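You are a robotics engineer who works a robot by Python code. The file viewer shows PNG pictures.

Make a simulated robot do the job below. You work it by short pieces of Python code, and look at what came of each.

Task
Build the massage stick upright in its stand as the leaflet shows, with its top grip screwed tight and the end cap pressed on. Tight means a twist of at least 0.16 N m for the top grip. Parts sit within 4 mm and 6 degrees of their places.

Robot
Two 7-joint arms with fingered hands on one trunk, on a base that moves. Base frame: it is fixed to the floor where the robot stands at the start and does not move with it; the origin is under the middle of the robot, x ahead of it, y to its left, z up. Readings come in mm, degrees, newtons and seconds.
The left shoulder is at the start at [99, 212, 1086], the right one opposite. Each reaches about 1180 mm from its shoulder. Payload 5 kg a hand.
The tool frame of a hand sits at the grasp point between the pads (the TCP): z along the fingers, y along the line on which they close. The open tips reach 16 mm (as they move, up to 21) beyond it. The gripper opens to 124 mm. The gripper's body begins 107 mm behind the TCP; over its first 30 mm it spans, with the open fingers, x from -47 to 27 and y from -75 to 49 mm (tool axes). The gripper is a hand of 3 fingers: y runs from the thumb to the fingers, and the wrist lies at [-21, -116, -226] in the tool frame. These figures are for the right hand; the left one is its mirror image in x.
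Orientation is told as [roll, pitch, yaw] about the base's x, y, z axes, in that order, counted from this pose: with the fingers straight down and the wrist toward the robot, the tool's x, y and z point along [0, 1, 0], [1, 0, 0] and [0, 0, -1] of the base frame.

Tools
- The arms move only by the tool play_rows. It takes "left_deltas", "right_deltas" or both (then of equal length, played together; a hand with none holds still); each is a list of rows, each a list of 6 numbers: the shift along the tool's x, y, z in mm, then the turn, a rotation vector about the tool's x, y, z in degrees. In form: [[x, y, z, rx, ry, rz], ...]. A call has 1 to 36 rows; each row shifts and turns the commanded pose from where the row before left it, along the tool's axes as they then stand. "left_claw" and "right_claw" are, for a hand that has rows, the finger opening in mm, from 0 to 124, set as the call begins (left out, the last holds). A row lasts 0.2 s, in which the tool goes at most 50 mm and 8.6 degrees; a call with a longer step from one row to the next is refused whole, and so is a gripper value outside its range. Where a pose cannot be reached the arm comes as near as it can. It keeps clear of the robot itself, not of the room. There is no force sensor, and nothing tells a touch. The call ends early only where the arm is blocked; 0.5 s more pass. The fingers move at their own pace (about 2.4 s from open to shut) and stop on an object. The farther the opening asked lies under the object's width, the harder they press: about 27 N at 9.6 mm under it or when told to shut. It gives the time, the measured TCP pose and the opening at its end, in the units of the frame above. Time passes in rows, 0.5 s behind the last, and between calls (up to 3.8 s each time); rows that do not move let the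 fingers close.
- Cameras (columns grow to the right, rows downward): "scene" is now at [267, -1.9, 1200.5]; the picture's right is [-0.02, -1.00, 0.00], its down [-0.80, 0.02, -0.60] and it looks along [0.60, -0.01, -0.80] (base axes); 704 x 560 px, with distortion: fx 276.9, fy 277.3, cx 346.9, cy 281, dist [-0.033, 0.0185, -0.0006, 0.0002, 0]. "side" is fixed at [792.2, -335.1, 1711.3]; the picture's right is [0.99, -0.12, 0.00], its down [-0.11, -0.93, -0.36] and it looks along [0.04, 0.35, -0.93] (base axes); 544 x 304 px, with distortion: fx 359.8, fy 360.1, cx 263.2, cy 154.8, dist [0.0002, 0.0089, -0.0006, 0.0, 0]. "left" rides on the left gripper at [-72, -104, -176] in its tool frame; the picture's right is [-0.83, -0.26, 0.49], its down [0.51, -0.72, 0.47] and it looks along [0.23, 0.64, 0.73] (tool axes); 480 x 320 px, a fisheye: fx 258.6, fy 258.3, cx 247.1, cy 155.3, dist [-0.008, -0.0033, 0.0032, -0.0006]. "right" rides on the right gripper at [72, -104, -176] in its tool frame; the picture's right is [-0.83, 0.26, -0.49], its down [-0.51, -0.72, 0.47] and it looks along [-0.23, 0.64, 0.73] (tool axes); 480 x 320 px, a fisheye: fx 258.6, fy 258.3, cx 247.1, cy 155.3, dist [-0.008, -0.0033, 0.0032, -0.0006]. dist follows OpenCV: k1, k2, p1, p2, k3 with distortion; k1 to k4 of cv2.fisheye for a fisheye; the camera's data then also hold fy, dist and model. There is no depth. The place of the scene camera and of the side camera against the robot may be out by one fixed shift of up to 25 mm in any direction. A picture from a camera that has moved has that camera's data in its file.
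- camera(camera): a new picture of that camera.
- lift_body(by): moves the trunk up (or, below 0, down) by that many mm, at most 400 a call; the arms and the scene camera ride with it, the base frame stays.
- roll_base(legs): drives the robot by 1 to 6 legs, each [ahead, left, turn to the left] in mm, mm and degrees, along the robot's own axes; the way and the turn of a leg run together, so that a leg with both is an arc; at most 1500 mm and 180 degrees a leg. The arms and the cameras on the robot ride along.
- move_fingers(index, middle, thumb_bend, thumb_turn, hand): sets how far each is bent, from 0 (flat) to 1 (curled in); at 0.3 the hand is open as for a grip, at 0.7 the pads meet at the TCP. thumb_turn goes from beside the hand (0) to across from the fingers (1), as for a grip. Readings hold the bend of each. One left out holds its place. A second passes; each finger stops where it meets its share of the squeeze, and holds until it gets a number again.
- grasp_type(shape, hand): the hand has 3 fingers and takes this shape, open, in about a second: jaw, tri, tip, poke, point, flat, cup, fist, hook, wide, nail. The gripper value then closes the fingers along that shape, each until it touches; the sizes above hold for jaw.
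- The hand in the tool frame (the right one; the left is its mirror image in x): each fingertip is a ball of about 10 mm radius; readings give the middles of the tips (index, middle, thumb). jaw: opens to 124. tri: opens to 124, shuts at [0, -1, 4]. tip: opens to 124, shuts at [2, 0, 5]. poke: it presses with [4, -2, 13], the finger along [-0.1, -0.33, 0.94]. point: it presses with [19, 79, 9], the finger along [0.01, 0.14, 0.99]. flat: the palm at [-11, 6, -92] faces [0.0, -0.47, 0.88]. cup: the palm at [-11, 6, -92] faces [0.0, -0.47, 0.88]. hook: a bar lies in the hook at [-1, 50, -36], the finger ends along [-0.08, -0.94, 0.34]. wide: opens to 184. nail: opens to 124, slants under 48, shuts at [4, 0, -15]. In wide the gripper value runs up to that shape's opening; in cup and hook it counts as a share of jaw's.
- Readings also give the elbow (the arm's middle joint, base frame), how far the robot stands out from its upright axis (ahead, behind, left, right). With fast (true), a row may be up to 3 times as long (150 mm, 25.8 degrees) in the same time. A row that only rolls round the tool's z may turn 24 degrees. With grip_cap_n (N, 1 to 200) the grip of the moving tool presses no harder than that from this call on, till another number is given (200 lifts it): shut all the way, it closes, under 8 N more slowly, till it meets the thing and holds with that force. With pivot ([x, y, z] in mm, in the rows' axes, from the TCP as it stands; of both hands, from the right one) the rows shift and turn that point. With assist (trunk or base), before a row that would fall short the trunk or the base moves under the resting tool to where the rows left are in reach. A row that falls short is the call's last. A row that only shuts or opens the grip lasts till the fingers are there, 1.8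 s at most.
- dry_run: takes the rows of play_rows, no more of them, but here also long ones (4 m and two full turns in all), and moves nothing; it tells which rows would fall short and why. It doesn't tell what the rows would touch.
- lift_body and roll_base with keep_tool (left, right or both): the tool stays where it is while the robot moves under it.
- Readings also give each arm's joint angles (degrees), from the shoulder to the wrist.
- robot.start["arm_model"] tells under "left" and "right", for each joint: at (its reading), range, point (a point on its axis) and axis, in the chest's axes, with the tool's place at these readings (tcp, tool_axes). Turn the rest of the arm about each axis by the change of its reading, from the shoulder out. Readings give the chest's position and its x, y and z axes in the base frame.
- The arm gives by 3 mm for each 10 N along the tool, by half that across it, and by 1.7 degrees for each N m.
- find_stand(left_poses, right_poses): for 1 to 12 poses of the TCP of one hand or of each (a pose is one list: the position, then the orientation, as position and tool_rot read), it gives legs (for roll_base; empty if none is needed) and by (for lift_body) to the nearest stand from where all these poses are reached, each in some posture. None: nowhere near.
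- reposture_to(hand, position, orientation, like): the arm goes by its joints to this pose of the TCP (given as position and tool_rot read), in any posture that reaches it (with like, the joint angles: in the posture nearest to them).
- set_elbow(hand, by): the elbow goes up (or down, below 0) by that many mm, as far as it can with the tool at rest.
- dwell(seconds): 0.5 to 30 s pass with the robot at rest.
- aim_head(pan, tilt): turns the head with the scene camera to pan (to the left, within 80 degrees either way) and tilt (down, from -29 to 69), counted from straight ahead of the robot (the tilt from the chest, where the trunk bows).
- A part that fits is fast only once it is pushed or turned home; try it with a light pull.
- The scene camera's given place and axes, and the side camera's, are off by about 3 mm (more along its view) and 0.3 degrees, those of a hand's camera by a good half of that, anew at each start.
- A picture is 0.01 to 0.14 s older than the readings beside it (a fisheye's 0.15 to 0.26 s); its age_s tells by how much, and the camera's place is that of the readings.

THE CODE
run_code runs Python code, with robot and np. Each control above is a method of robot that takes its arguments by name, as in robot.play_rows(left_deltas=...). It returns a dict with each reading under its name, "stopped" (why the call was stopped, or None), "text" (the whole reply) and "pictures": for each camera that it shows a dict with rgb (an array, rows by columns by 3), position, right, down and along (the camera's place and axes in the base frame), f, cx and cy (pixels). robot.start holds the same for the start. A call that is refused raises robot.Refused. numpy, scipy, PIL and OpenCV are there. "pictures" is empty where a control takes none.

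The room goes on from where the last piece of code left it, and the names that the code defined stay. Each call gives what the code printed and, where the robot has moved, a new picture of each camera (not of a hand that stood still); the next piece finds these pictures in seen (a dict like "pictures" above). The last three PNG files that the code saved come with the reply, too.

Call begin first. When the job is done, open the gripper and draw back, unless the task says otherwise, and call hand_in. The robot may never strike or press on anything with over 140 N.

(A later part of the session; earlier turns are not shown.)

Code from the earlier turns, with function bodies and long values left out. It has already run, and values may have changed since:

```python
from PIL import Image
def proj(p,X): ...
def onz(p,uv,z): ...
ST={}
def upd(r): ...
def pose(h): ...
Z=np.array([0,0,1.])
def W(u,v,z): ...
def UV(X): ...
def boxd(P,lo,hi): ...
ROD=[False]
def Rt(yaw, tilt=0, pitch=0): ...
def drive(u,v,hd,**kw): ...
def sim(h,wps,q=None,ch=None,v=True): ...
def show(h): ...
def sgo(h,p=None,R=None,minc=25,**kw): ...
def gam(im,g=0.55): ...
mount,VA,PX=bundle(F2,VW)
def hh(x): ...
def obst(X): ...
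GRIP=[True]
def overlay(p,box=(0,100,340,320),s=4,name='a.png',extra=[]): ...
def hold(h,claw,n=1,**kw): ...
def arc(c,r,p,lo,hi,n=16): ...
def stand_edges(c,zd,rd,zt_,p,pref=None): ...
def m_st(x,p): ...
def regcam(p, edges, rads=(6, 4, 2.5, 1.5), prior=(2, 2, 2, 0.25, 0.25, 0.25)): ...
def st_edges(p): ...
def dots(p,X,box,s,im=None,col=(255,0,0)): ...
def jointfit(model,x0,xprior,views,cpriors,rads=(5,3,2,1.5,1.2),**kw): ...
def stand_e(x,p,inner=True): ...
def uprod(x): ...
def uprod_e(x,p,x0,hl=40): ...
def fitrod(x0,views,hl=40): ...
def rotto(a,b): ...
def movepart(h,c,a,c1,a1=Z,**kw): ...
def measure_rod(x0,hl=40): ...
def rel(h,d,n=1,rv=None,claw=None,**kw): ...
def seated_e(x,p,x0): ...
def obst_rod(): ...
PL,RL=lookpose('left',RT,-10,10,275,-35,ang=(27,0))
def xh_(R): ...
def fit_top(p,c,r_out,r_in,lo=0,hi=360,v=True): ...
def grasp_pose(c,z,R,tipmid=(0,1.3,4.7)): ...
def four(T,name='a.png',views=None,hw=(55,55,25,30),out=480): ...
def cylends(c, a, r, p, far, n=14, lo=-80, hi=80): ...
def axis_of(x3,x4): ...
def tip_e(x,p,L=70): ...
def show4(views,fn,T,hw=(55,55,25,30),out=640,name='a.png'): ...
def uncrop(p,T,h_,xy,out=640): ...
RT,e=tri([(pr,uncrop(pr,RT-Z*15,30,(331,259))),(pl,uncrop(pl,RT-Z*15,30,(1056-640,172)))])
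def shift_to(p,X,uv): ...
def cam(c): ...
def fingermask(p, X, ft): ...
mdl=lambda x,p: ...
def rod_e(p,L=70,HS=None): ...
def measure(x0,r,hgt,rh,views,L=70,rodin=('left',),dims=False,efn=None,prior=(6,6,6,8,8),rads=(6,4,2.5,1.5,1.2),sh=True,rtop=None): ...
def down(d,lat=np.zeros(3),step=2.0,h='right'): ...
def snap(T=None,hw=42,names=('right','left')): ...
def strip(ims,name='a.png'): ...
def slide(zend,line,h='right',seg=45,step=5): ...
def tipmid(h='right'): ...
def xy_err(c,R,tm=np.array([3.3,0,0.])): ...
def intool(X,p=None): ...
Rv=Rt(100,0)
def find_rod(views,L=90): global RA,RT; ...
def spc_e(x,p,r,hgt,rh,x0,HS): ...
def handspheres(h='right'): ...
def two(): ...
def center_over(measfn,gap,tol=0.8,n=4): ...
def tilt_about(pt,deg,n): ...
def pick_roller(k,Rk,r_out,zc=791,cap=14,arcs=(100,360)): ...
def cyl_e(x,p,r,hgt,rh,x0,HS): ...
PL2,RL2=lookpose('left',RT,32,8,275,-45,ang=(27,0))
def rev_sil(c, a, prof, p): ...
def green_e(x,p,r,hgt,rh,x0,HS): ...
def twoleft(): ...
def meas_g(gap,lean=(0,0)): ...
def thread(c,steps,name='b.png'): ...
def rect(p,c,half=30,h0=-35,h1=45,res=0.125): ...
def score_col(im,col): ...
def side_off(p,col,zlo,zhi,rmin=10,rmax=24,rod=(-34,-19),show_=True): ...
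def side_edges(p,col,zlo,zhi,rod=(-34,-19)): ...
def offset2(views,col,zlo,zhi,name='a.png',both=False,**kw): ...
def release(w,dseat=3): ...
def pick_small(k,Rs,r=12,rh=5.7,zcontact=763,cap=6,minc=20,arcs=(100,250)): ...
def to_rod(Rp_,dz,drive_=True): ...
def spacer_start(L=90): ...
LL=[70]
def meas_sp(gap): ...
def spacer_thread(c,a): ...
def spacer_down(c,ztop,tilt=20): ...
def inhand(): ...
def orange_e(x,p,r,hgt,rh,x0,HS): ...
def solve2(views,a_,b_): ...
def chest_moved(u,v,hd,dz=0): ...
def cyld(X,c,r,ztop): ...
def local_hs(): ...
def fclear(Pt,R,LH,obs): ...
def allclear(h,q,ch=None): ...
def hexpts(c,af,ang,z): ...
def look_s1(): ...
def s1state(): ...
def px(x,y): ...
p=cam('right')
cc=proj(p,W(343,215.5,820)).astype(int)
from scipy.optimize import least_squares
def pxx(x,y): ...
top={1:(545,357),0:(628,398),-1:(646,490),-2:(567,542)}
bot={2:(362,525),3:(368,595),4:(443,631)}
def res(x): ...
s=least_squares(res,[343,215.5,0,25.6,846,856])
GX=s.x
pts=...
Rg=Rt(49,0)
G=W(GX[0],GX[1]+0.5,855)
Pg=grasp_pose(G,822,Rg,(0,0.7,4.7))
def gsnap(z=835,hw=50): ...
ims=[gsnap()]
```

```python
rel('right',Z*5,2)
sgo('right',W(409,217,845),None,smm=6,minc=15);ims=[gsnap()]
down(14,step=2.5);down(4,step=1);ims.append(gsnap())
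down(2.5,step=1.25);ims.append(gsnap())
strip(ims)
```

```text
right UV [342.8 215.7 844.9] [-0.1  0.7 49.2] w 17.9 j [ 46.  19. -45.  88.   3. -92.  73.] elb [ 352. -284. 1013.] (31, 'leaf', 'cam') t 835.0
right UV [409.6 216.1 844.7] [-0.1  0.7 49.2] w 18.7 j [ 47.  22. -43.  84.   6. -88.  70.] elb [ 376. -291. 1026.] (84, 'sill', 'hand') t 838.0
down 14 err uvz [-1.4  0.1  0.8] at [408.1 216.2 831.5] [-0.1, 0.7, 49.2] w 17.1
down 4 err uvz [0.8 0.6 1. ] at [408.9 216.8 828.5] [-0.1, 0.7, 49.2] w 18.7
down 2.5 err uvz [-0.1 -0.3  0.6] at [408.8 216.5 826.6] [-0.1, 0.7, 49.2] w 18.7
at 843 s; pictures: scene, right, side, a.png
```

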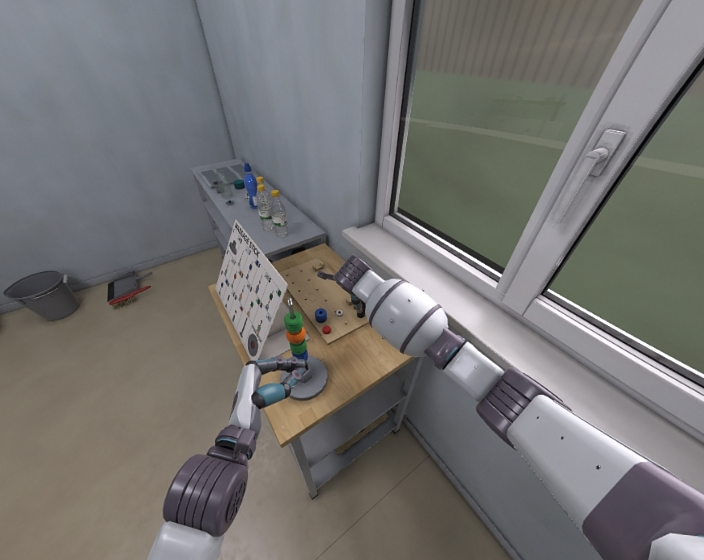

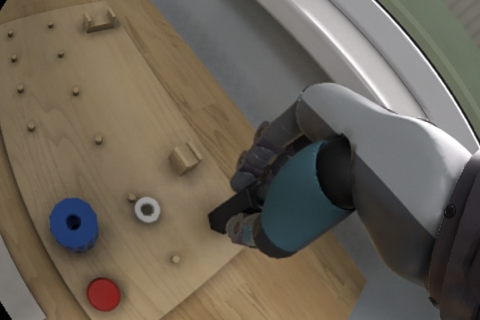

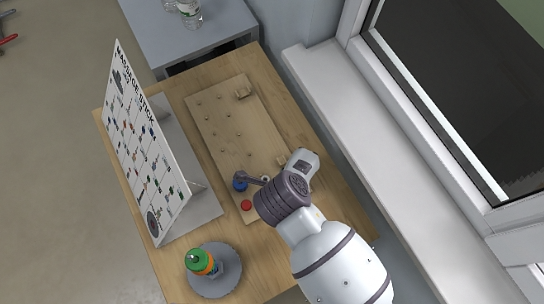

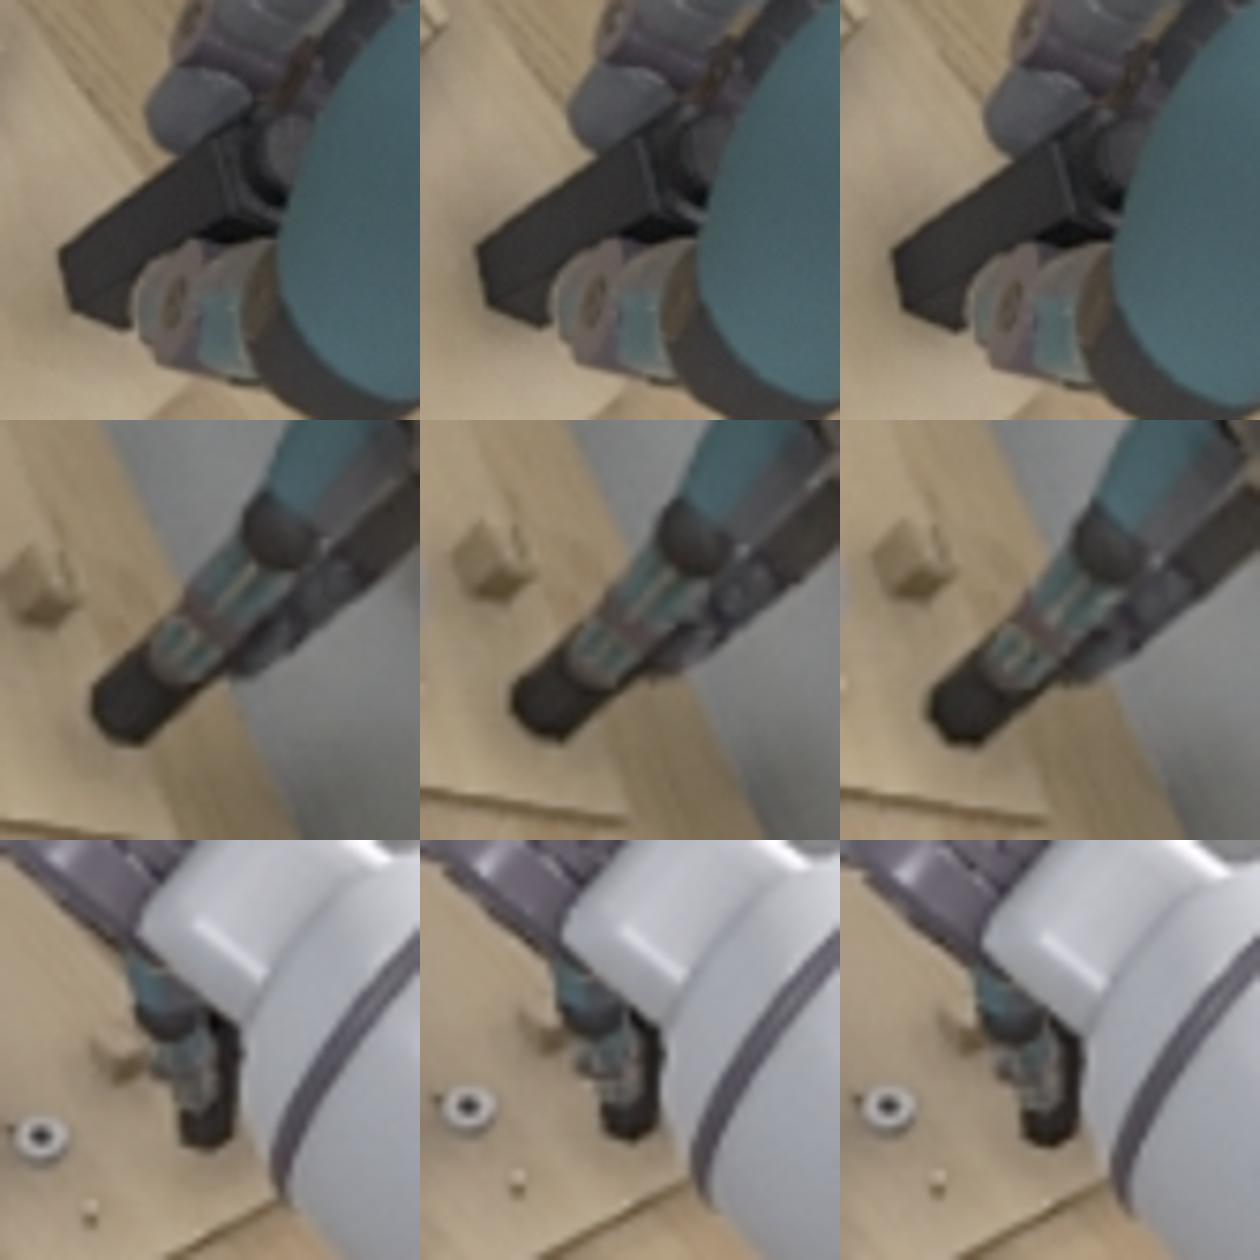

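```python
down(2,step=1)
hold('right',0,1,grip_cap_n=4)
hold('right',25,2);ims=[gsnap()]
hold('right',32,2);hold('right',48,2);ims.append(gsnap())
strip(ims)
```

```text
down 2 err uvz [ 0.7 -0.3  0. ] at [409.5 216.2 824.6] [-0.1, 0.6, 49.2] w 19.0
w 19.2 [[13.3, 19.6, 5.1], [-13.6, 17.4, 4.9], [0.1, -20.8, 3.5]]
w 23.5 [[12.9, 22.5, 5.5], [-12.8, 20.1, 4.7], [-0.5, -22.6, 3.0]]
w 30.1 [[13.1, 25.1, 4.3], [-13.2, 25.4, 4.7], [0.3, -27.0, 3.2]]
w 46.4 [[12.2, 33.7, 4.6], [-12.9, 34.3, 4.7], [0.0, -35.2, 2.7]]
at 848 s; pictures: scene, right, side, a.png
```

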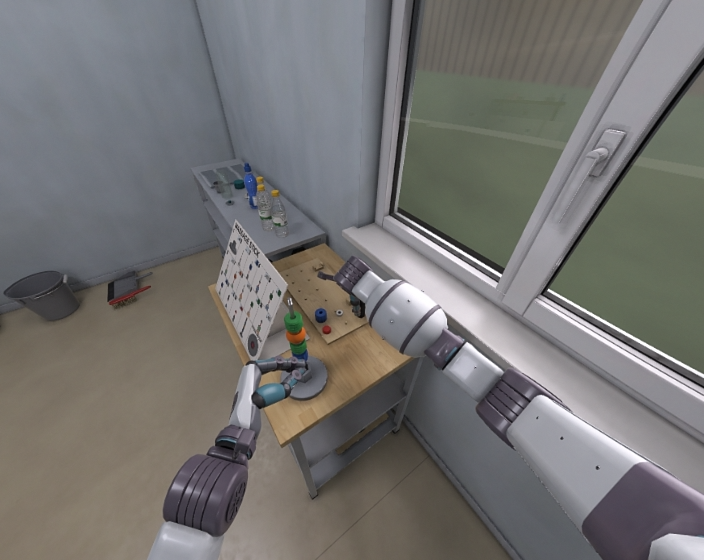

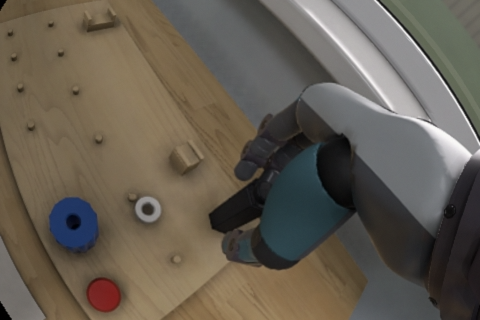

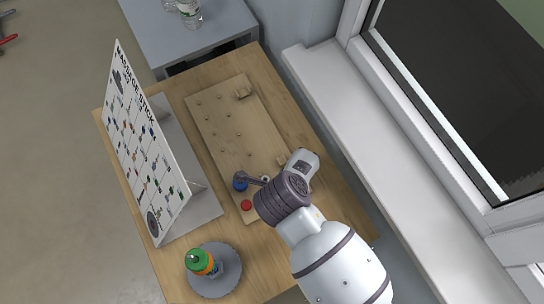

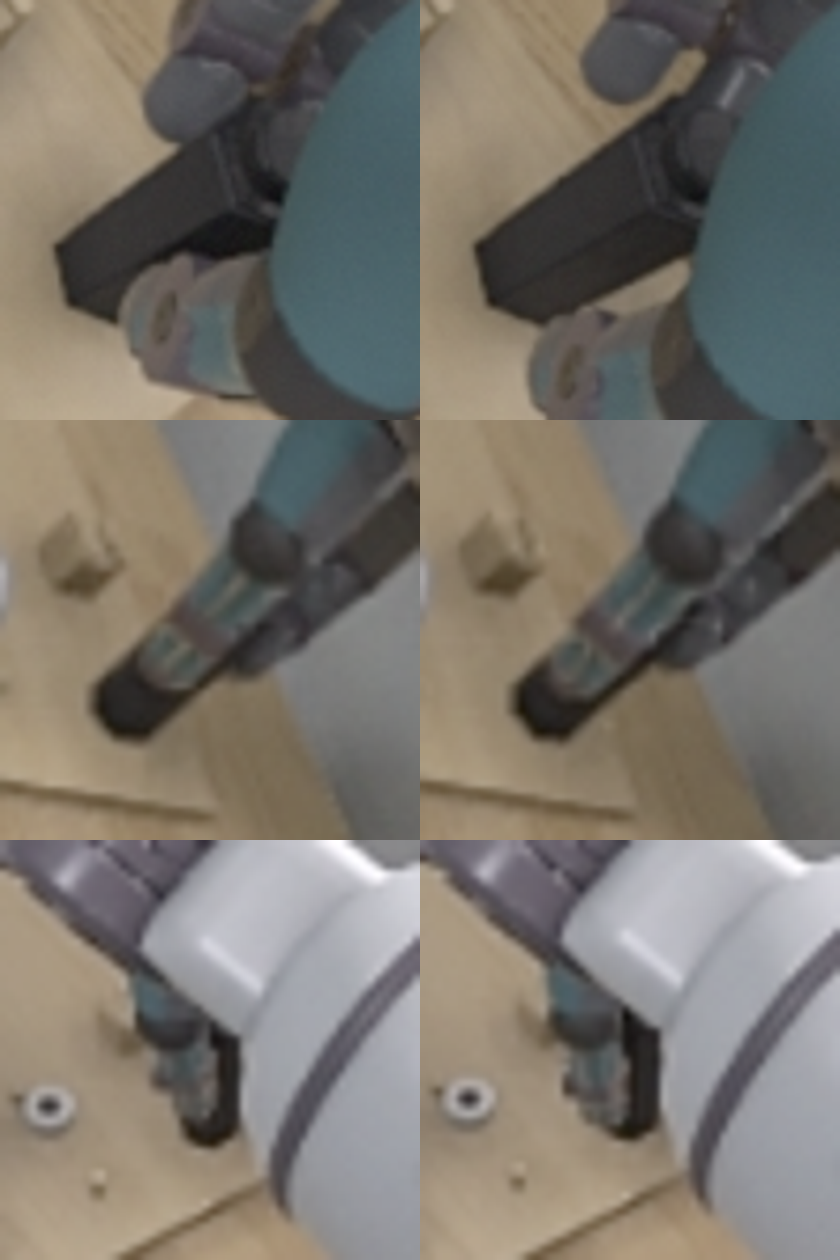

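```python
rel('right',Z*85,11)
PX['grip']=W(409.8,216.8,855)
_obst0=obst
def obst(X):
    g=GRIP[0];GRIP[0]=0;D=_obst0(X);GRIP[0]=g
    if g: c=UV(PX['grip']);D['grip']=boxd(UV(X),(c[0]-15,c[1]-15,760),(c[0]+15,c[1]+15,856))
    return D
GRIP[0]=1
sgo('right',W(365,262,915),Rt(66,0),smm=8,sdeg=2,minc=15)
upd(robot.grasp_type(shape='nail',hand='right'));hold('right',33,3,grip_cap_n=6)
Rs=Rt(70,0);tm=np.array([3.6,-0.3,0])
robot.dwell(seconds=0.5);p=cam('right');c=fit_top(p,PX['s1'],12,5.7,0,350);PX['s1']=c
Pt=np.r_[c[:2],764]-Rs@tm
sim('right',[(Pt+Z*110,Rs),(Pt,Rs)])
sgo('right',Pt+Z*110,Rs,smm=8,sdeg=1.5,minc=15)
Image.fromarray(overlay(cam('right'),(120,140,320,320),5,None)).save('a.png')
```

```text
right UV [406.6 216.5 908.9] [-0.1  0.6 49.2] w 46.9 j [ 49.  23. -41.  89.   7. -94.  68.] elb [ 387. -284. 1040.] (84, 'sill', 'upper') t 850.9
right UV [364.7 262.2 916.2] [-0.3  0.1 65.9] w 46.9 j [ 52.  21. -45.  87.  12. -85.  57.] elb [ 381. -261. 1052.] (67, 'leaf', 'cam') t 853.1
w 33.6 [[3.3, 25.9, -15.3], [-13.6, -3.9, -56.7], [3.2, -26.3, -16.9]]
fit [351.39, 264.64, 11.68, 5.63] med res px 0.09 n [60]
sim ok True worst (12, 'grip', 'hand') margin 33 [ 46.9  18.6 -48.5  74.7   8.  -68.3  57.5] [ 351.  -277.3 1015.3]
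right UV [357.  262.2 873.2] [ 0.  -0.1 69.8] w 33.3 j [ 51.  22. -47.  85.  12. -79.  56.] elb [ 382. -271. 1039.] (45, 'leaf', 'cam') t 858.6
at 859 s; pictures: scene, right, side, a.png
```

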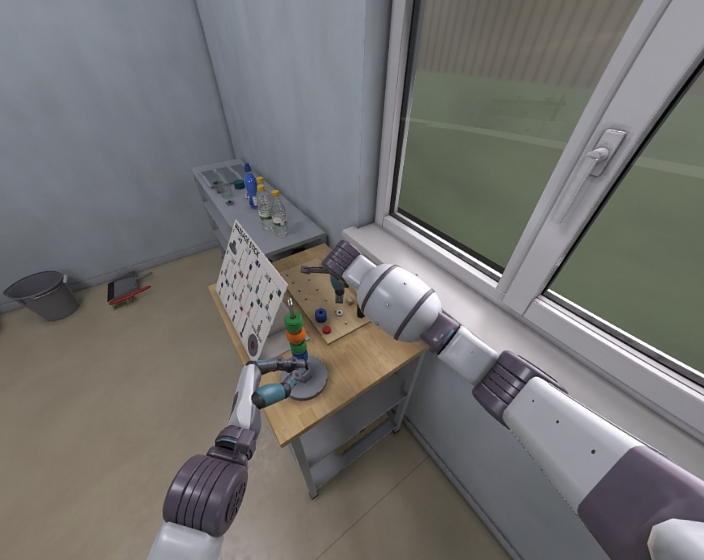

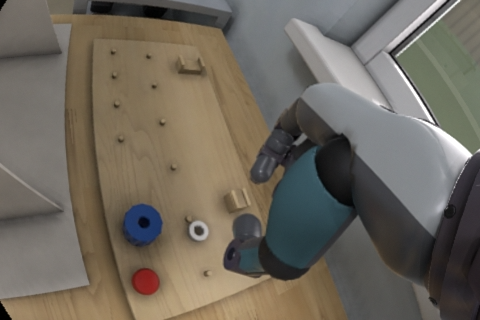

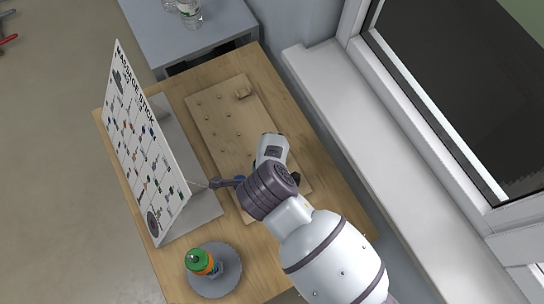

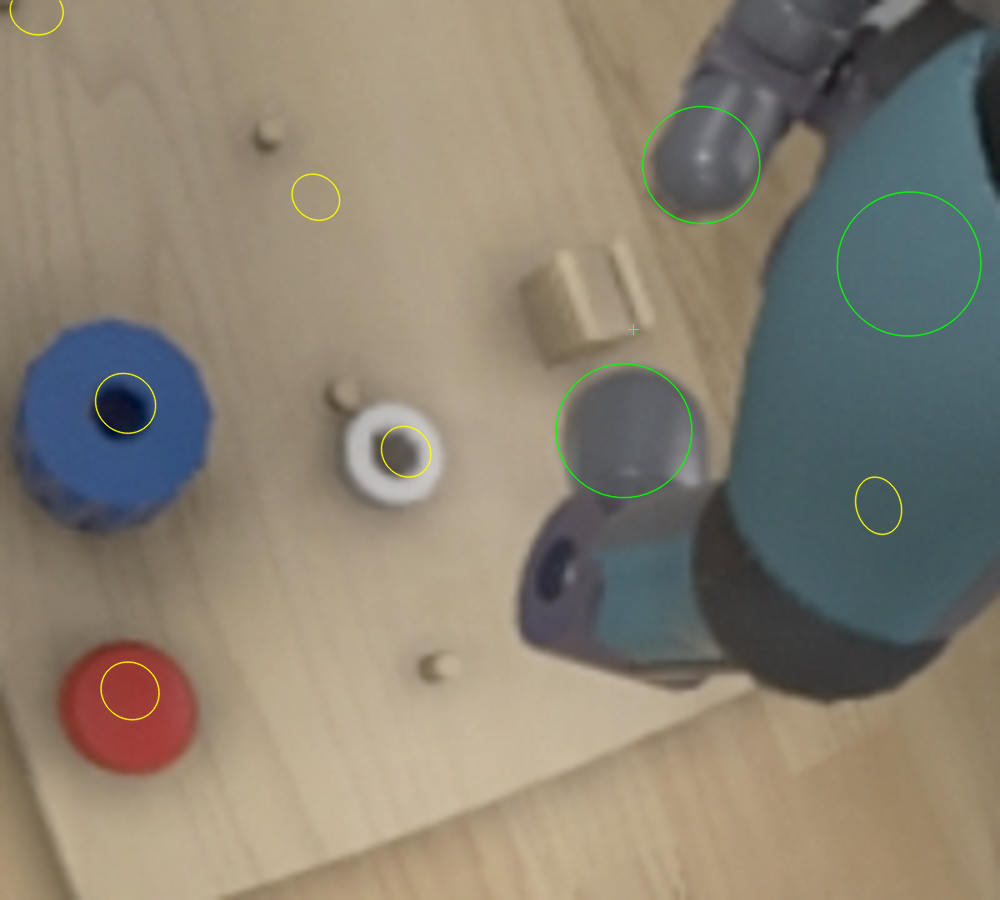

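```python
p=cam('right');c=fit_top(p,c,12,5.7,0,350)
e=down(pose('right')[0][2]-790,xy_err(c,Rs,tm),step=5)
ims=[]
for zt in (777,769):
    robot.dwell(seconds=0.5);p=cam('right');c=fit_top(p,c,12,5.7,100,250);off=intool(c)-tm;print('offset in tool',off[:2])
    lat=pose('right')[1]@np.r_[off[:2],0]*0.7;lat[2]=0
    e=down(pose('right')[0][2]-zt,lat);ims.append(snap(names=('right',)))
down(2.5,step=1.25);down(2,step=1);ims.append(snap(names=('right',)))
p=cam('right');c=fit_top(p,c,12,5.7,100,250);print(intool(c)-tm)
strip(ims)
```

```text
fit [348.59, 264.98, 11.51, 5.81] med res px 0.08 n [60]
down 83.20000000000005 err uvz [-1.4  0.7 -0.8] at [350.1 263.5 789.2] [0.1, -0.1, 69.8] w 33.2
fit [350.43, 266.47, 12.17, 5.5] med res px 0.12 n [59]
offset in tool [-1.9  2.7]
down 12.200000000000045 err uvz [-0.9 -0.8 -0.8] at [351.4 263.2 776.2] [0.1, -0.1, 69.8] w 33.2
fit [350.29, 266.62, 12.0, 5.71] med res px 0.1 n [60]
offset in tool [-0.5  2.1]
down 7.2000000000000455 err uvz [2.1 0.1 1.2] at [354.8 264.2 770.2] [0.1, -0.1, 69.8] w 33.2
down 2.5 err uvz [-0.1  1.6  0.2] at [354.7 265.7 767.9] [0.1, -0.1, 69.8] w 33.2
down 2 err uvz [-0.7 -1.6 -0.1] at [353.9 264.1 765.8] [0.1, -0.2, 69.8] w 33.2
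fit [351.51, 267.07, 12.44, 5.6] med res px 0.1 n [60]
[  0.2   1.  -13.5]
at 869 s; pictures: scene, right, side, a.png
```

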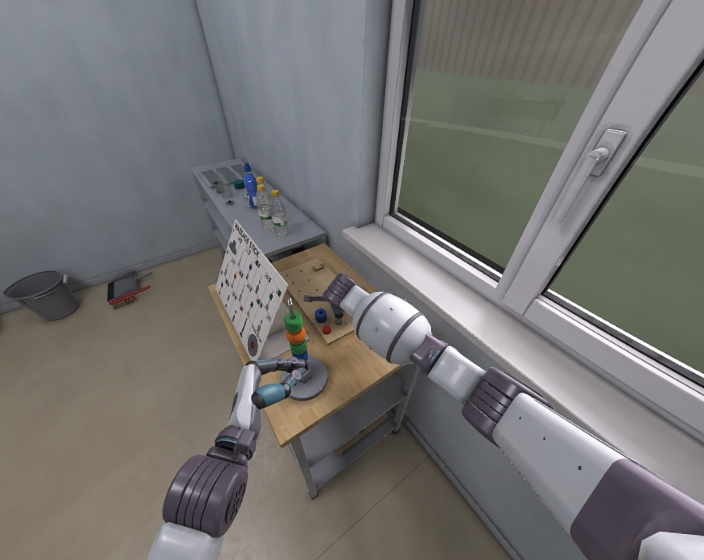

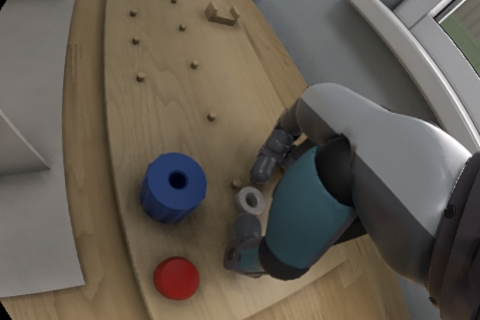

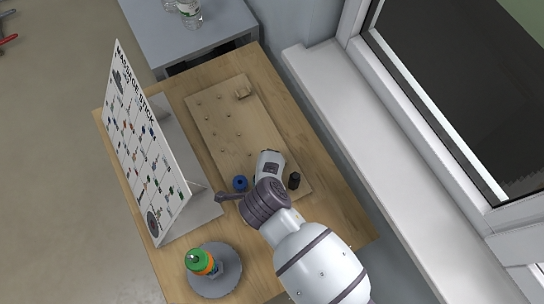

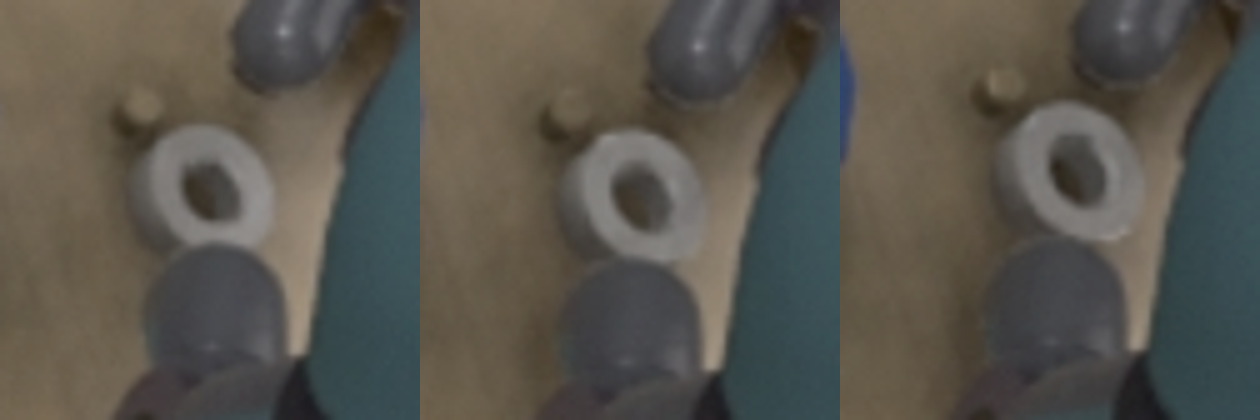

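```python
down(2,step=1)
hold('right',0,3,grip_cap_n=6);ims=[snap(names=('right',))]
rel('right',Z*16,2);ims.append(snap(names=('right',)));print(ST['right_fingertips'])
rel('right',Z*56,7);ims.append(snap(names=('right',)));print(ST['right_fingertips'])
strip(ims)
```

```text
down 2 err uvz [-0.6  0.7  0.1] at [353.3 264.7 763.9] [0.0, -0.4, 69.8] w 33.3
w 19.4 [[6.0, 17.8, -13.9], [-12.5, -5.4, -67.1], [2.5, -21.9, -17.6]]
right UV [353.5 265.6 779.7] [ 0.  -0.3 69.8] w 18.7 j [ 48.  19. -48.  76.   8. -70.  58.] elb [ 353. -275. 1014.] (21, 'grip', 'hand') t 872.9
[[5.9, 18.9, -13.9], [-13.6, -3.5, -71.5], [2.5, -21.9, -17.6]]
right UV [355.5 264.  834.2] [ 0.  -0.3 69.8] w 18.7 j [ 49.  20. -47.  82.  11. -76.  56.] elb [ 371. -272. 1033.] (45, 'leaf', 'cam') t 875.1
[[5.9, 18.9, -13.9], [-13.6, -3.5, -71.5], [2.5, -21.9, -17.6]]
at 876 s; pictures: scene, right, side, a.png
```

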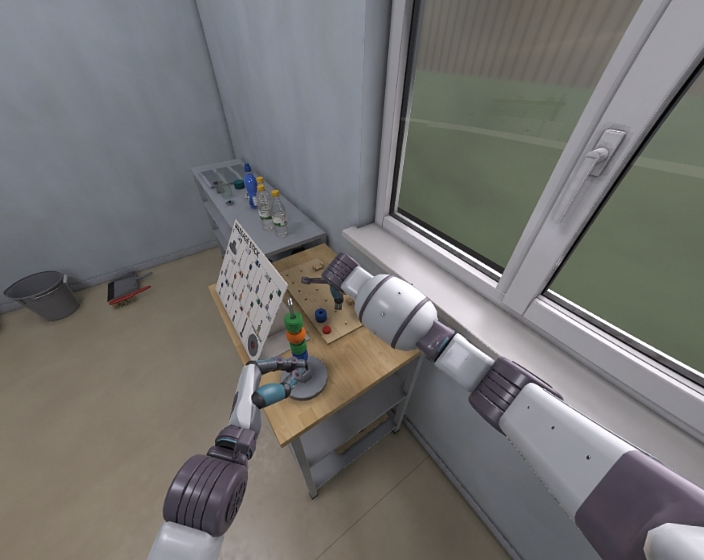

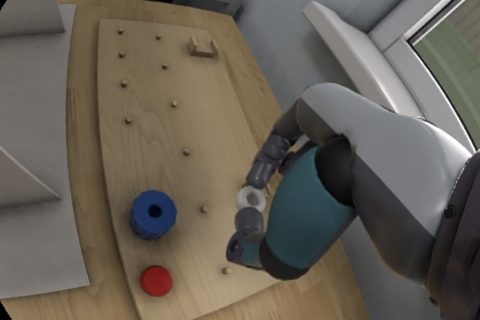

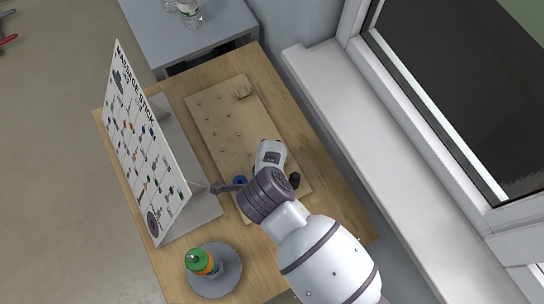

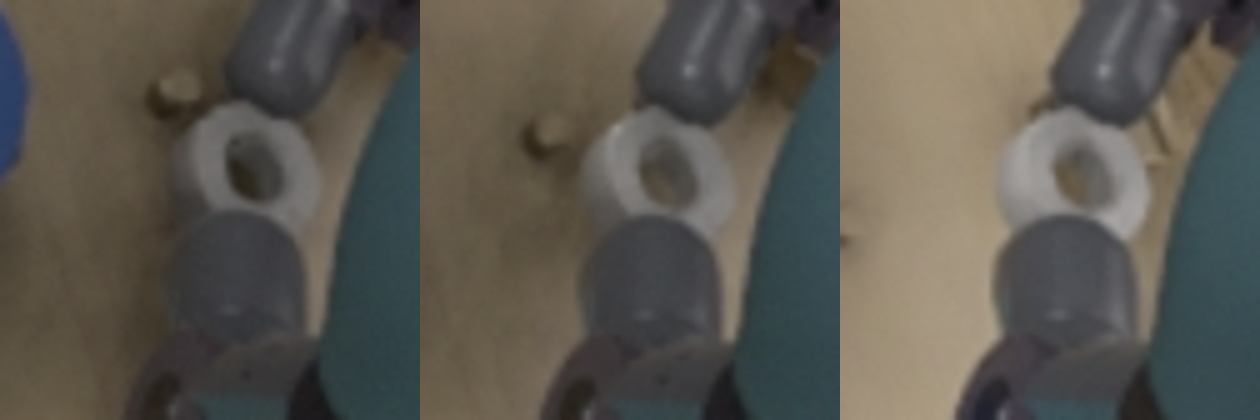

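```python
sgo('right',W(350,268,905),None,smm=9,minc=15)
sgo('right',W(325,270,1030),Rt(76,0),smm=12,sdeg=1.5,minc=15)
sgo('left',PL2,RL2,smm=12)
drive(-145,-450,85,keep_tool='left');show('right')
sgo('left',PL,RL,smm=14,sdeg=3.5)
sgo('right',W(250,180,RT[2]+8),Rv,smm=12,sdeg=2)
ROD[0]=0
sgo('right',RT+Z*8-xh_(Rv)*45,Rv,smm=10,sdeg=2)
print(ST['right_fingertips'])
LL[0]=50
xc,c,a=spacer_start(52)
```

```text
right UV [348.6 266.9 906.6] [ 0.  -0.3 69.8] w 18.9 j [ 52.  21. -46.  87.  13. -83.  55.] elb [ 383. -259. 1051.] (53, 'leaf', 'cam') t 877.7
right UV [ 326.6  270.2 1029.2] [ 0.1  0.6 76.3] w 18.9 j [ 59.  21. -44.  93.  20. -92.  49.] elb [ 398. -231. 1094.] (87, 'wall', 'upper') t 880.3
left UV [  28.1  101.2 1008.3] [-67.8  -4.  115.3] w 0.3 j [-10.  24.  -7. 136.  15. -36.  79.] elb [-495. -318.  946.] (161, 'rod', 'hand') t 882.5
base [-143.1 -451.9] 85.0 t 884.7
right UV [ 275.2  227.3 1030.2] [ 0.   0.2 76.4] w 18.9 j [ 59.  21. -44.  94.  20. -92.  49.] elb [ 346. -271. 1089.] (88, 'rod', 'cam') t 884.7
left UV [  39.6  196.4 1019.5] [-61.2 -12.   71.1] w 0.3 j [ 41.  53. -45. 100. 120. -29.  -4.] elb [-569.  -16. 1114.] (166, 'rod', 'hand') t 887.8
right UV [ 250.6  179.5 1102.4] [ 0.1 -0.2 99.8] w 18.9 j [ 60.  27. -40. 104.  36. -90.  31.] elb [ 385. -298. 1112.] (99, 'wall', 'upper') t 890.7
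right UV [ 173.1  116.3 1106.6] [ -0.1   0.3 100.4] w 18.9 j [ 57.  27. -42. 117.  35. -98.  39.] elb [ 379. -310. 1094.] (106, 'wall', 'upper') t 893.1
[[4.9, 17.5, -14.9], [-13.6, -3.5, -71.5], [3.2, -22.6, -16.6]]
fit [132.1, 123.98, -0.44, 0.04] med res px 0.1 n [28, 28]
x [171.77, 116.34, 1112.56, 0.41, -1.61] cams [[0.1, -0.3, 1.4, 0.0, 0.0, -0.0], [1.1, -1.3, 0.1, 0.0, 0.0, 0.0]]
bottom - tip (u,v,z) [39.67, -7.65, 16.5] lean [ 0.4 -1.6]
[ 1.3 -0.2 -6. ]
at 894 s; pictures: scene, right, left, side, a.png
```

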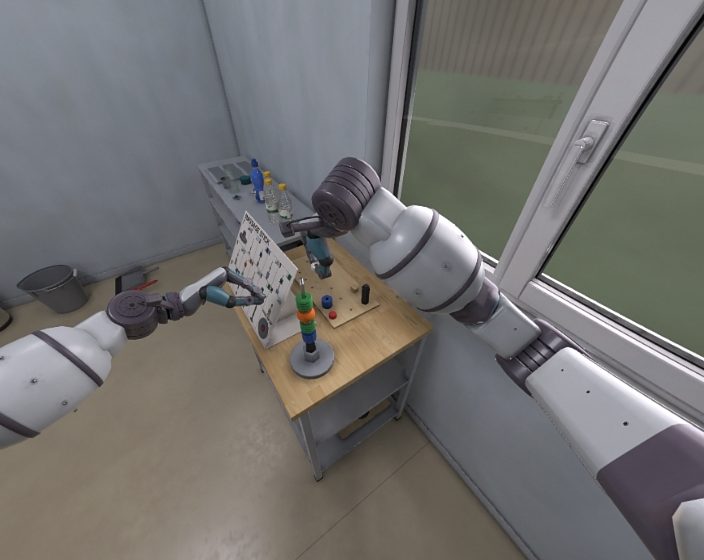

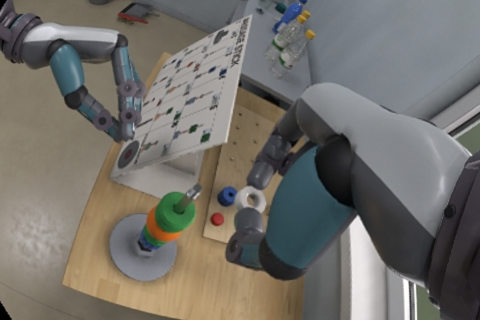

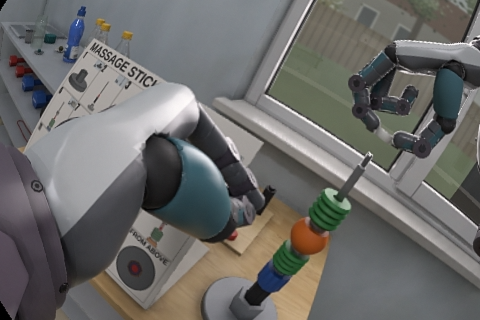

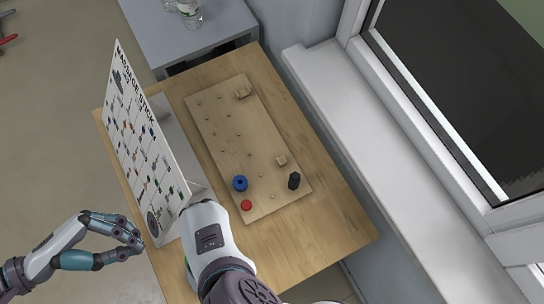

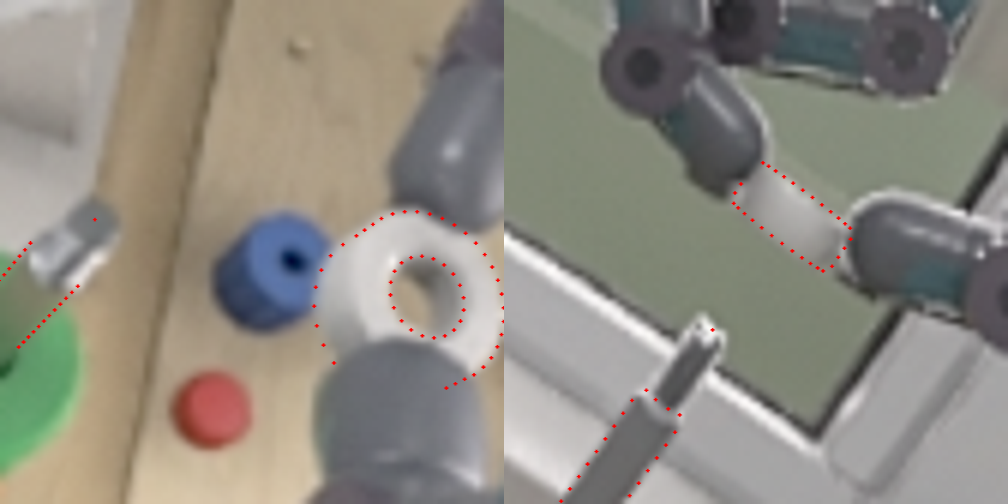

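```python
r_=spacer_thread(c,a)
if r_: xc,c,a=r_
```

```text
right UV [ 132.2  123.  1093.7] [ -0.4   0.9 100.4] w 18.9 j [  58.   23.  -46.  116.   32. -100.   41.] elb [ 357. -291. 1082.] (129, 'wall', 'upper') t 895.4
x [130.68, 123.0, 1100.45, 0.29, -2.87] cams [[-0.1, 0.1, -0.3, -0.0, 0.0, -0.0], [1.1, -1.3, 0.0, 0.0, 0.0, -0.0]]
bottom - tip (u,v,z) [-1.43, -0.99, 4.39] lean [ 0.3 -2.9]
right UV [ 134.2  125.1 1093.8] [ -0.4   1.  100.4] w 17.3 j [  58.   23.  -45.  116.   32. -100.   41.] elb [ 356. -286. 1084.] (129, 'wall', 'upper') t 896.7
x [132.94, 124.47, 1099.18, -0.12, 3.36] cams [[1.1, -0.9, -0.5, 0.0, 0.0, -0.0], [1.1, -1.1, 0.2, 0.0, 0.0, -0.0]]
bottom - tip (u,v,z) [0.83, 0.49, 3.12] lean [-0.1  3.4]
down 12.11791616931464 err uvz [ 1.2 -0.5  1. ] at [ 134.8  124.2 1082.7] [-0.4, 0.9, 100.4] w 17.3
x [132.18, 124.43, 1088.02, -1.27, -2.5] cams [[-0.2, 0.3, -0.6, -0.0, 0.0, -0.0], [0.5, -0.7, -0.1, -0.0, 0.0, -0.0]]
bottom - tip (u,v,z) [0.08, 0.44, -8.04] lean [-1.3 -2.5]
at 899 s; pictures: scene, right, side, a.png
```

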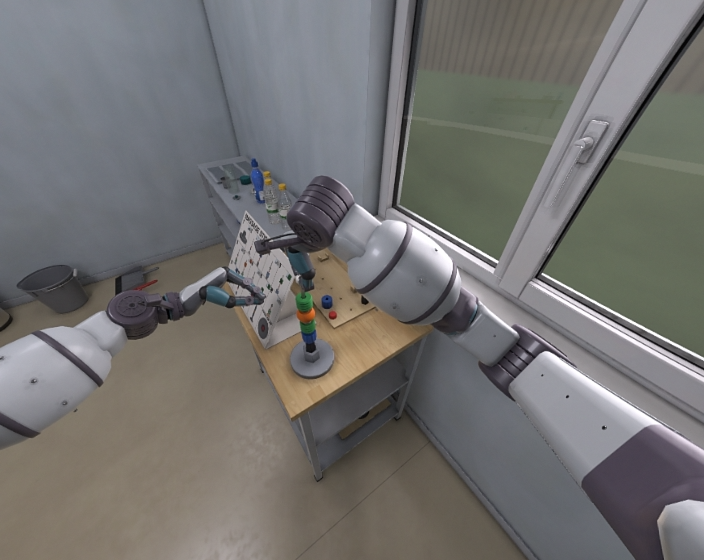

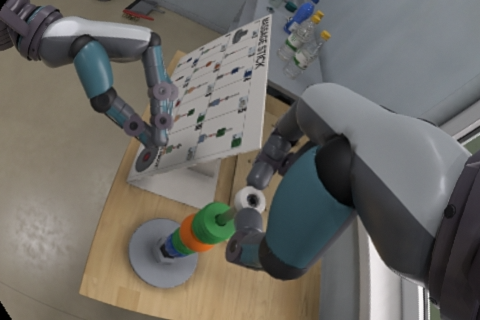

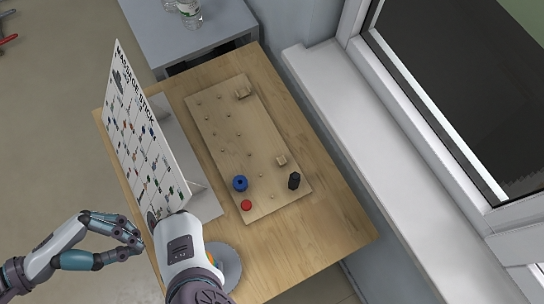

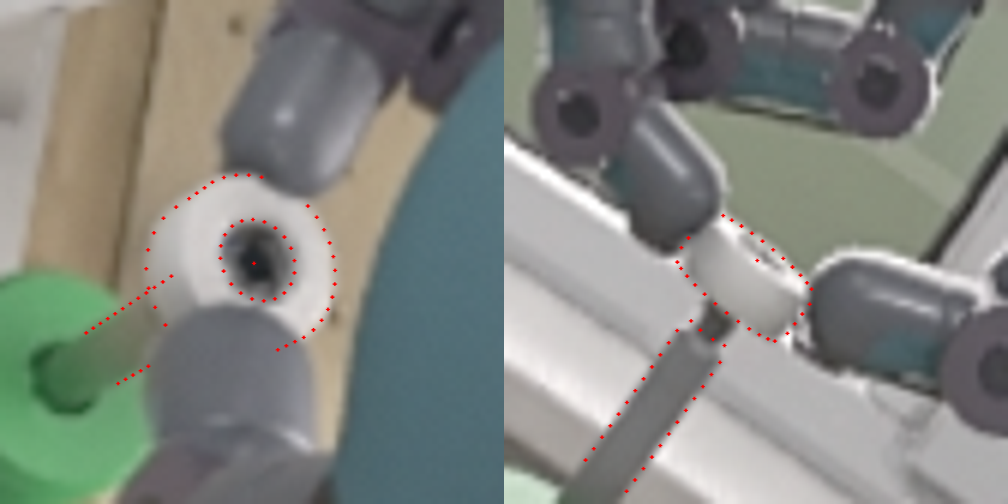

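```python
spacer_down(c,1031.5,tilt=15)
```

```text
down 18 err uvz [ 0.7  0.1 -0.3] at [ 135.5  124.  1064.4] [-0.4, 1.0, 100.4] w 17.6
right UV [ 132.3  125.9 1064.1] [ 14.6   1.  100.4] w 16.0 j [ 49.  25. -38. 115.  38. -89.  42.] elb [ 350. -338. 1046.] (116, 'sill', 'upper') t 906.0
centre [ 131.   125.4 1074.8]
zend 1030.0165616160518
down 34.08343838394808 err uvz [-1.  -1.4  1.3] at [ 131.7  124.1 1031.3] [14.7, 0.9, 100.4] w 17.1
at 909 s; pictures: scene, right, side, a.png
```

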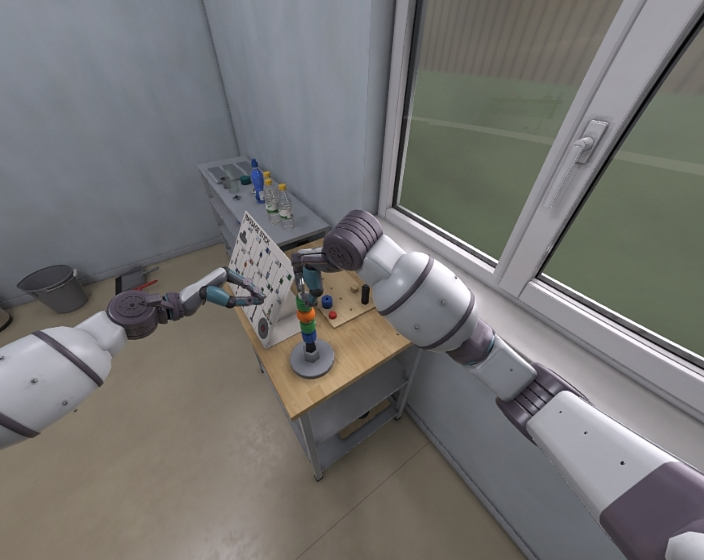

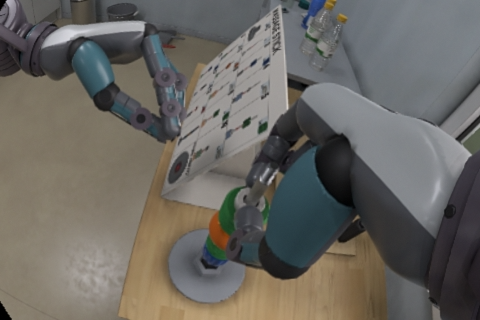

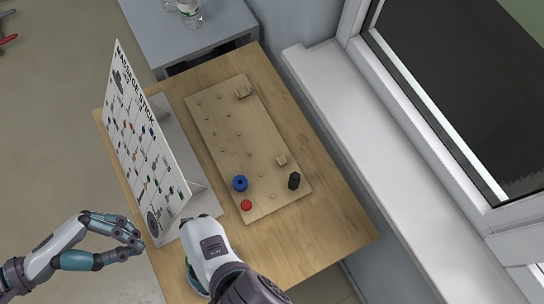

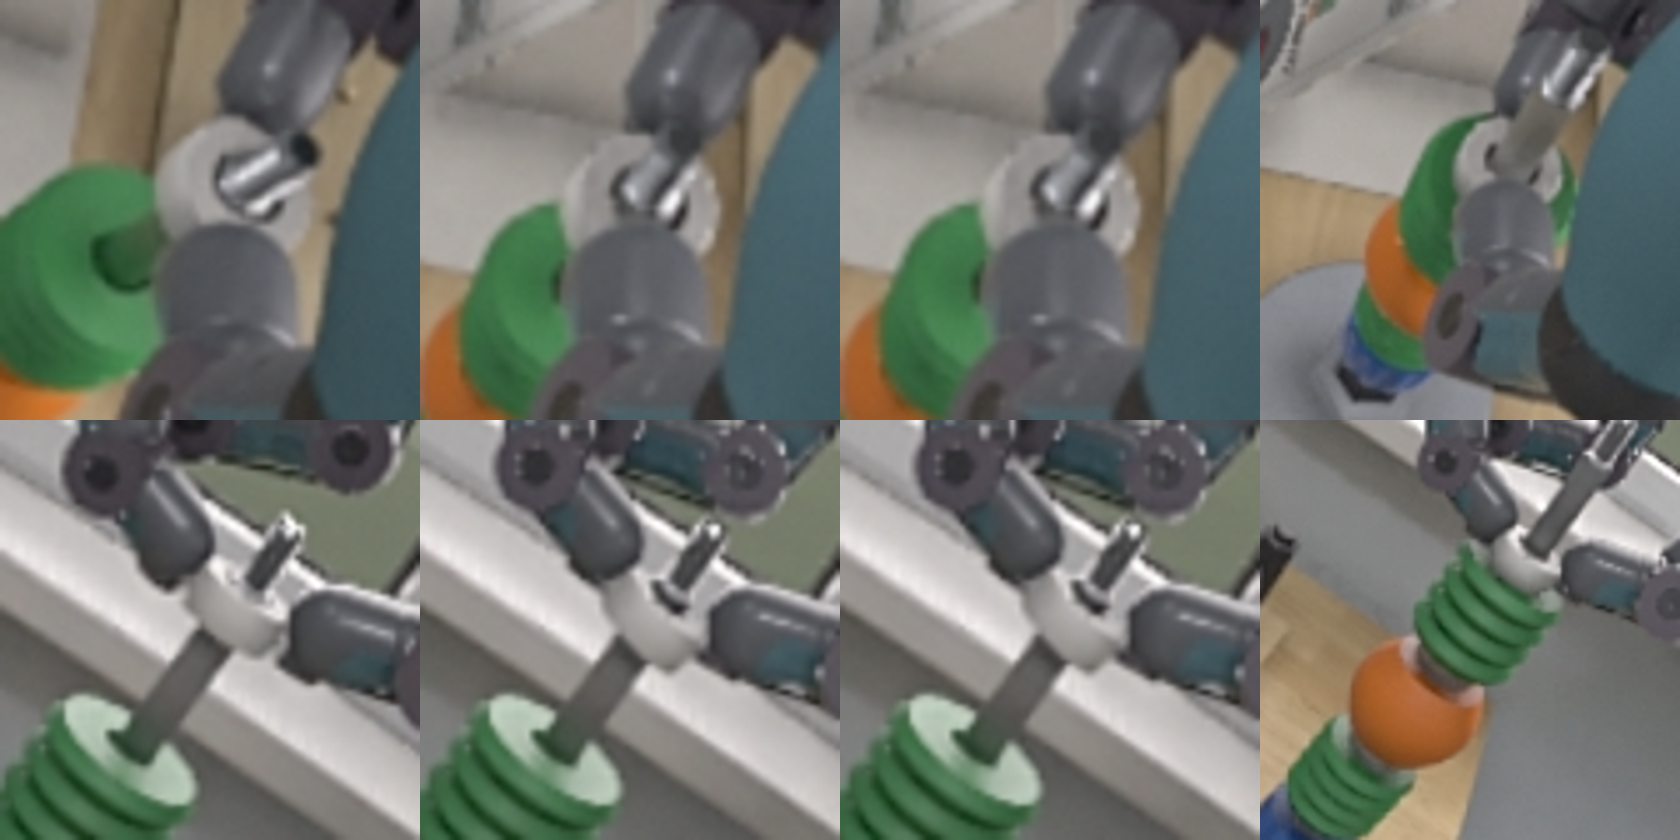

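```python
release(44,2)
upd(robot.grasp_type(shape='tri',hand='right'));hold('right',53,2,grip_cap_n=14)
Rk=Rt(78,27);hov=PX['b1']+Z*50-xh_(Rk)*25;Pg=grasp_pose(PX['b1'],791,Rk)
ok,w,q=sim('right',[(W(300,270,940),Rk),(hov,Rk),(Pg,Rk)]);print(allclear('right',q))
```

```text
down 2 err uvz [ 0.9 -0.7  1.9] at [ 132.6  123.4 1031.2] [14.7, 0.9, 100.4] w 16.0
w 43.9 [[3.3, 31.0, -14.2], [-12.9, -3.9, -56.6], [2.5, -33.4, -16.6]]
right UV [ 201.9  110.2 1051.4] [ 14.6   0.9 100.4] w 43.7 j [ 47.  31. -34. 114.  44. -84.  37.] elb [ 382. -382. 1051.] (94, 'sill', 'upper') t 913.9
right UV [ 265.5  179.7 1054.4] [20.1  0.  87.8] w 43.7 j [ 49.  28. -31. 103.  39. -80.  42.] elb [ 372. -356. 1058.] (105, 'sill', 'upper') t 916.3
w 53.0 [[12.1, 34.8, 4.7], [-11.5, 35.6, 4.5], [0.1, -37.1, 3.3]]
sim ok True worst (37, 'grip', 'hand') margin 38 [ 44.   15.7 -32.8  68.9  30.8 -47.8  38.5] [ 279.9 -322.8  999.3]
{'wall': (168, 'fore'), 'sill': (127, 'fore'), 'table': (83, 'hand'), 'leaf': (79, 'cam'), 'gus': (136, 'hand'), 'shelf': (469, 'hand'), 'rod': (80, 'cam'), 'grip': (37, 'hand')}
at 920 s; pictures: scene, right, side, c.png
```

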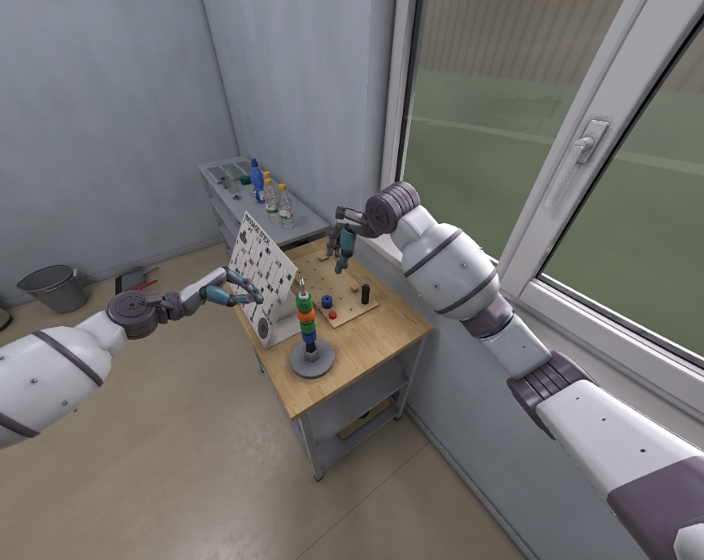

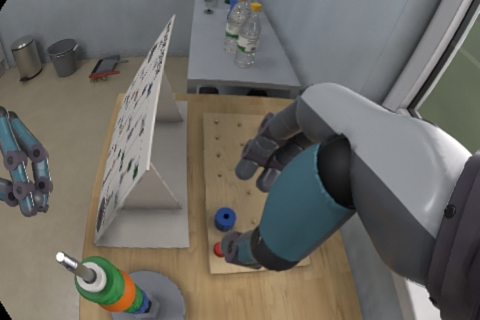

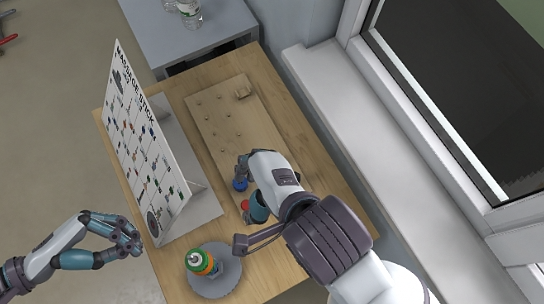

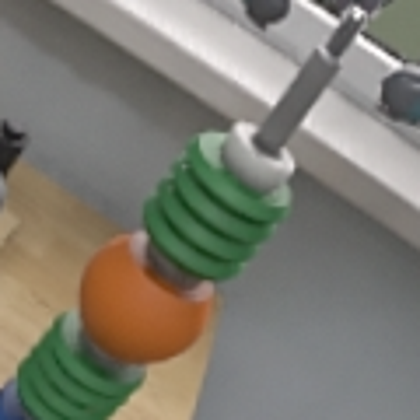

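```python
Rk=Rt(66,27);hov=PX['b1']+Z*50-xh_(Rk)*20;Pg=grasp_pose(PX['b1'],791,Rk)
ok,w,q=sim('right',[(W(300,270,940),Rk),(hov,Rk),(Pg,Rk)]);print(allclear('right',q))
sgo('right',W(300,270,945),Rk,smm=11,sdeg=2)
sgo('right',hov,Rk,smm=9,sdeg=2)
robot.dwell(seconds=0.5)
ok=pick_roller('b1',Rk,19.3,zc=791,cap=14);print(ok)
```

```text
sim ok True worst (48, 'grip', 'hand') margin 37 [ 41.8  14.3 -32.7  72.6  15.8 -50.8  57.1] [ 263.7 -329.   986.4]
{'wall': (196, 'fore'), 'sill': (155, 'fore'), 'table': (83, 'hand'), 'leaf': (58, 'cam'), 'gus': (116, 'cam'), 'shelf': (476, 'hand'), 'rod': (69, 'cam'), 'grip': (48, 'hand')}
right UV [300.5 271.8 944. ] [27.   0.3 66.1] w 53.5 j [ 46.  18. -31.  86.  21. -67.  58.] elb [ 307. -324. 1017.] (82, 'rod', 'cam') t 922.9
right UV [299.6 269.  855.3] [27.1 -0.3 66.2] w 53.5 j [ 42.  17. -32.  80.  18. -57.  57.] elb [ 288. -339.  995.] (62, 'leaf', 'cam') t 925.7
fit [286.06, 283.34, 19.22, 5.64] med res px 0.1 n [60]
right UV [287.9 280.5 840.1] [26.9 -0.3 65.8] w 53.5 j [ 43.  15. -32.  78.  16. -56.  58.] elb [ 275. -329.  990.] (44, 'leaf', 'cam') t 927.3
down 22.912269336314694 err uvz [-0.9 -1.1  1. ] at [286.  279.7 818.2] [27.0, -0.2, 65.7] w 53.5
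down 15.012269336314716 err uvz [-0.2  1.2 -0.2] at [286.3 281.8 803. ] [27.0, -0.2, 65.7] w 53.5
down 7.812269336314671 err uvz [0.5 0.9 0.1] at [287.  282.  795.3] [27.1, -0.2, 65.8] w 53.5
w 33.2 [[12.3, 25.2, 4.7], [-11.4, 25.3, 5.0], [0.0, -27.8, 3.2]]
right UV [285.8 280.5 816.3] [27.   0.3 65.8] w 31.6 j [ 42.  15. -33.  75.  16. -54.  58.] elb [ 272. -327.  988.] (46, 'leaf', 'cam') t 935.4
[[12.3, 25.2, 4.7], [-12.3, 24.0, 5.5], [-0.3, -27.6, 2.5]]
True
at 936 s; pictures: scene, right, side, a.png
```

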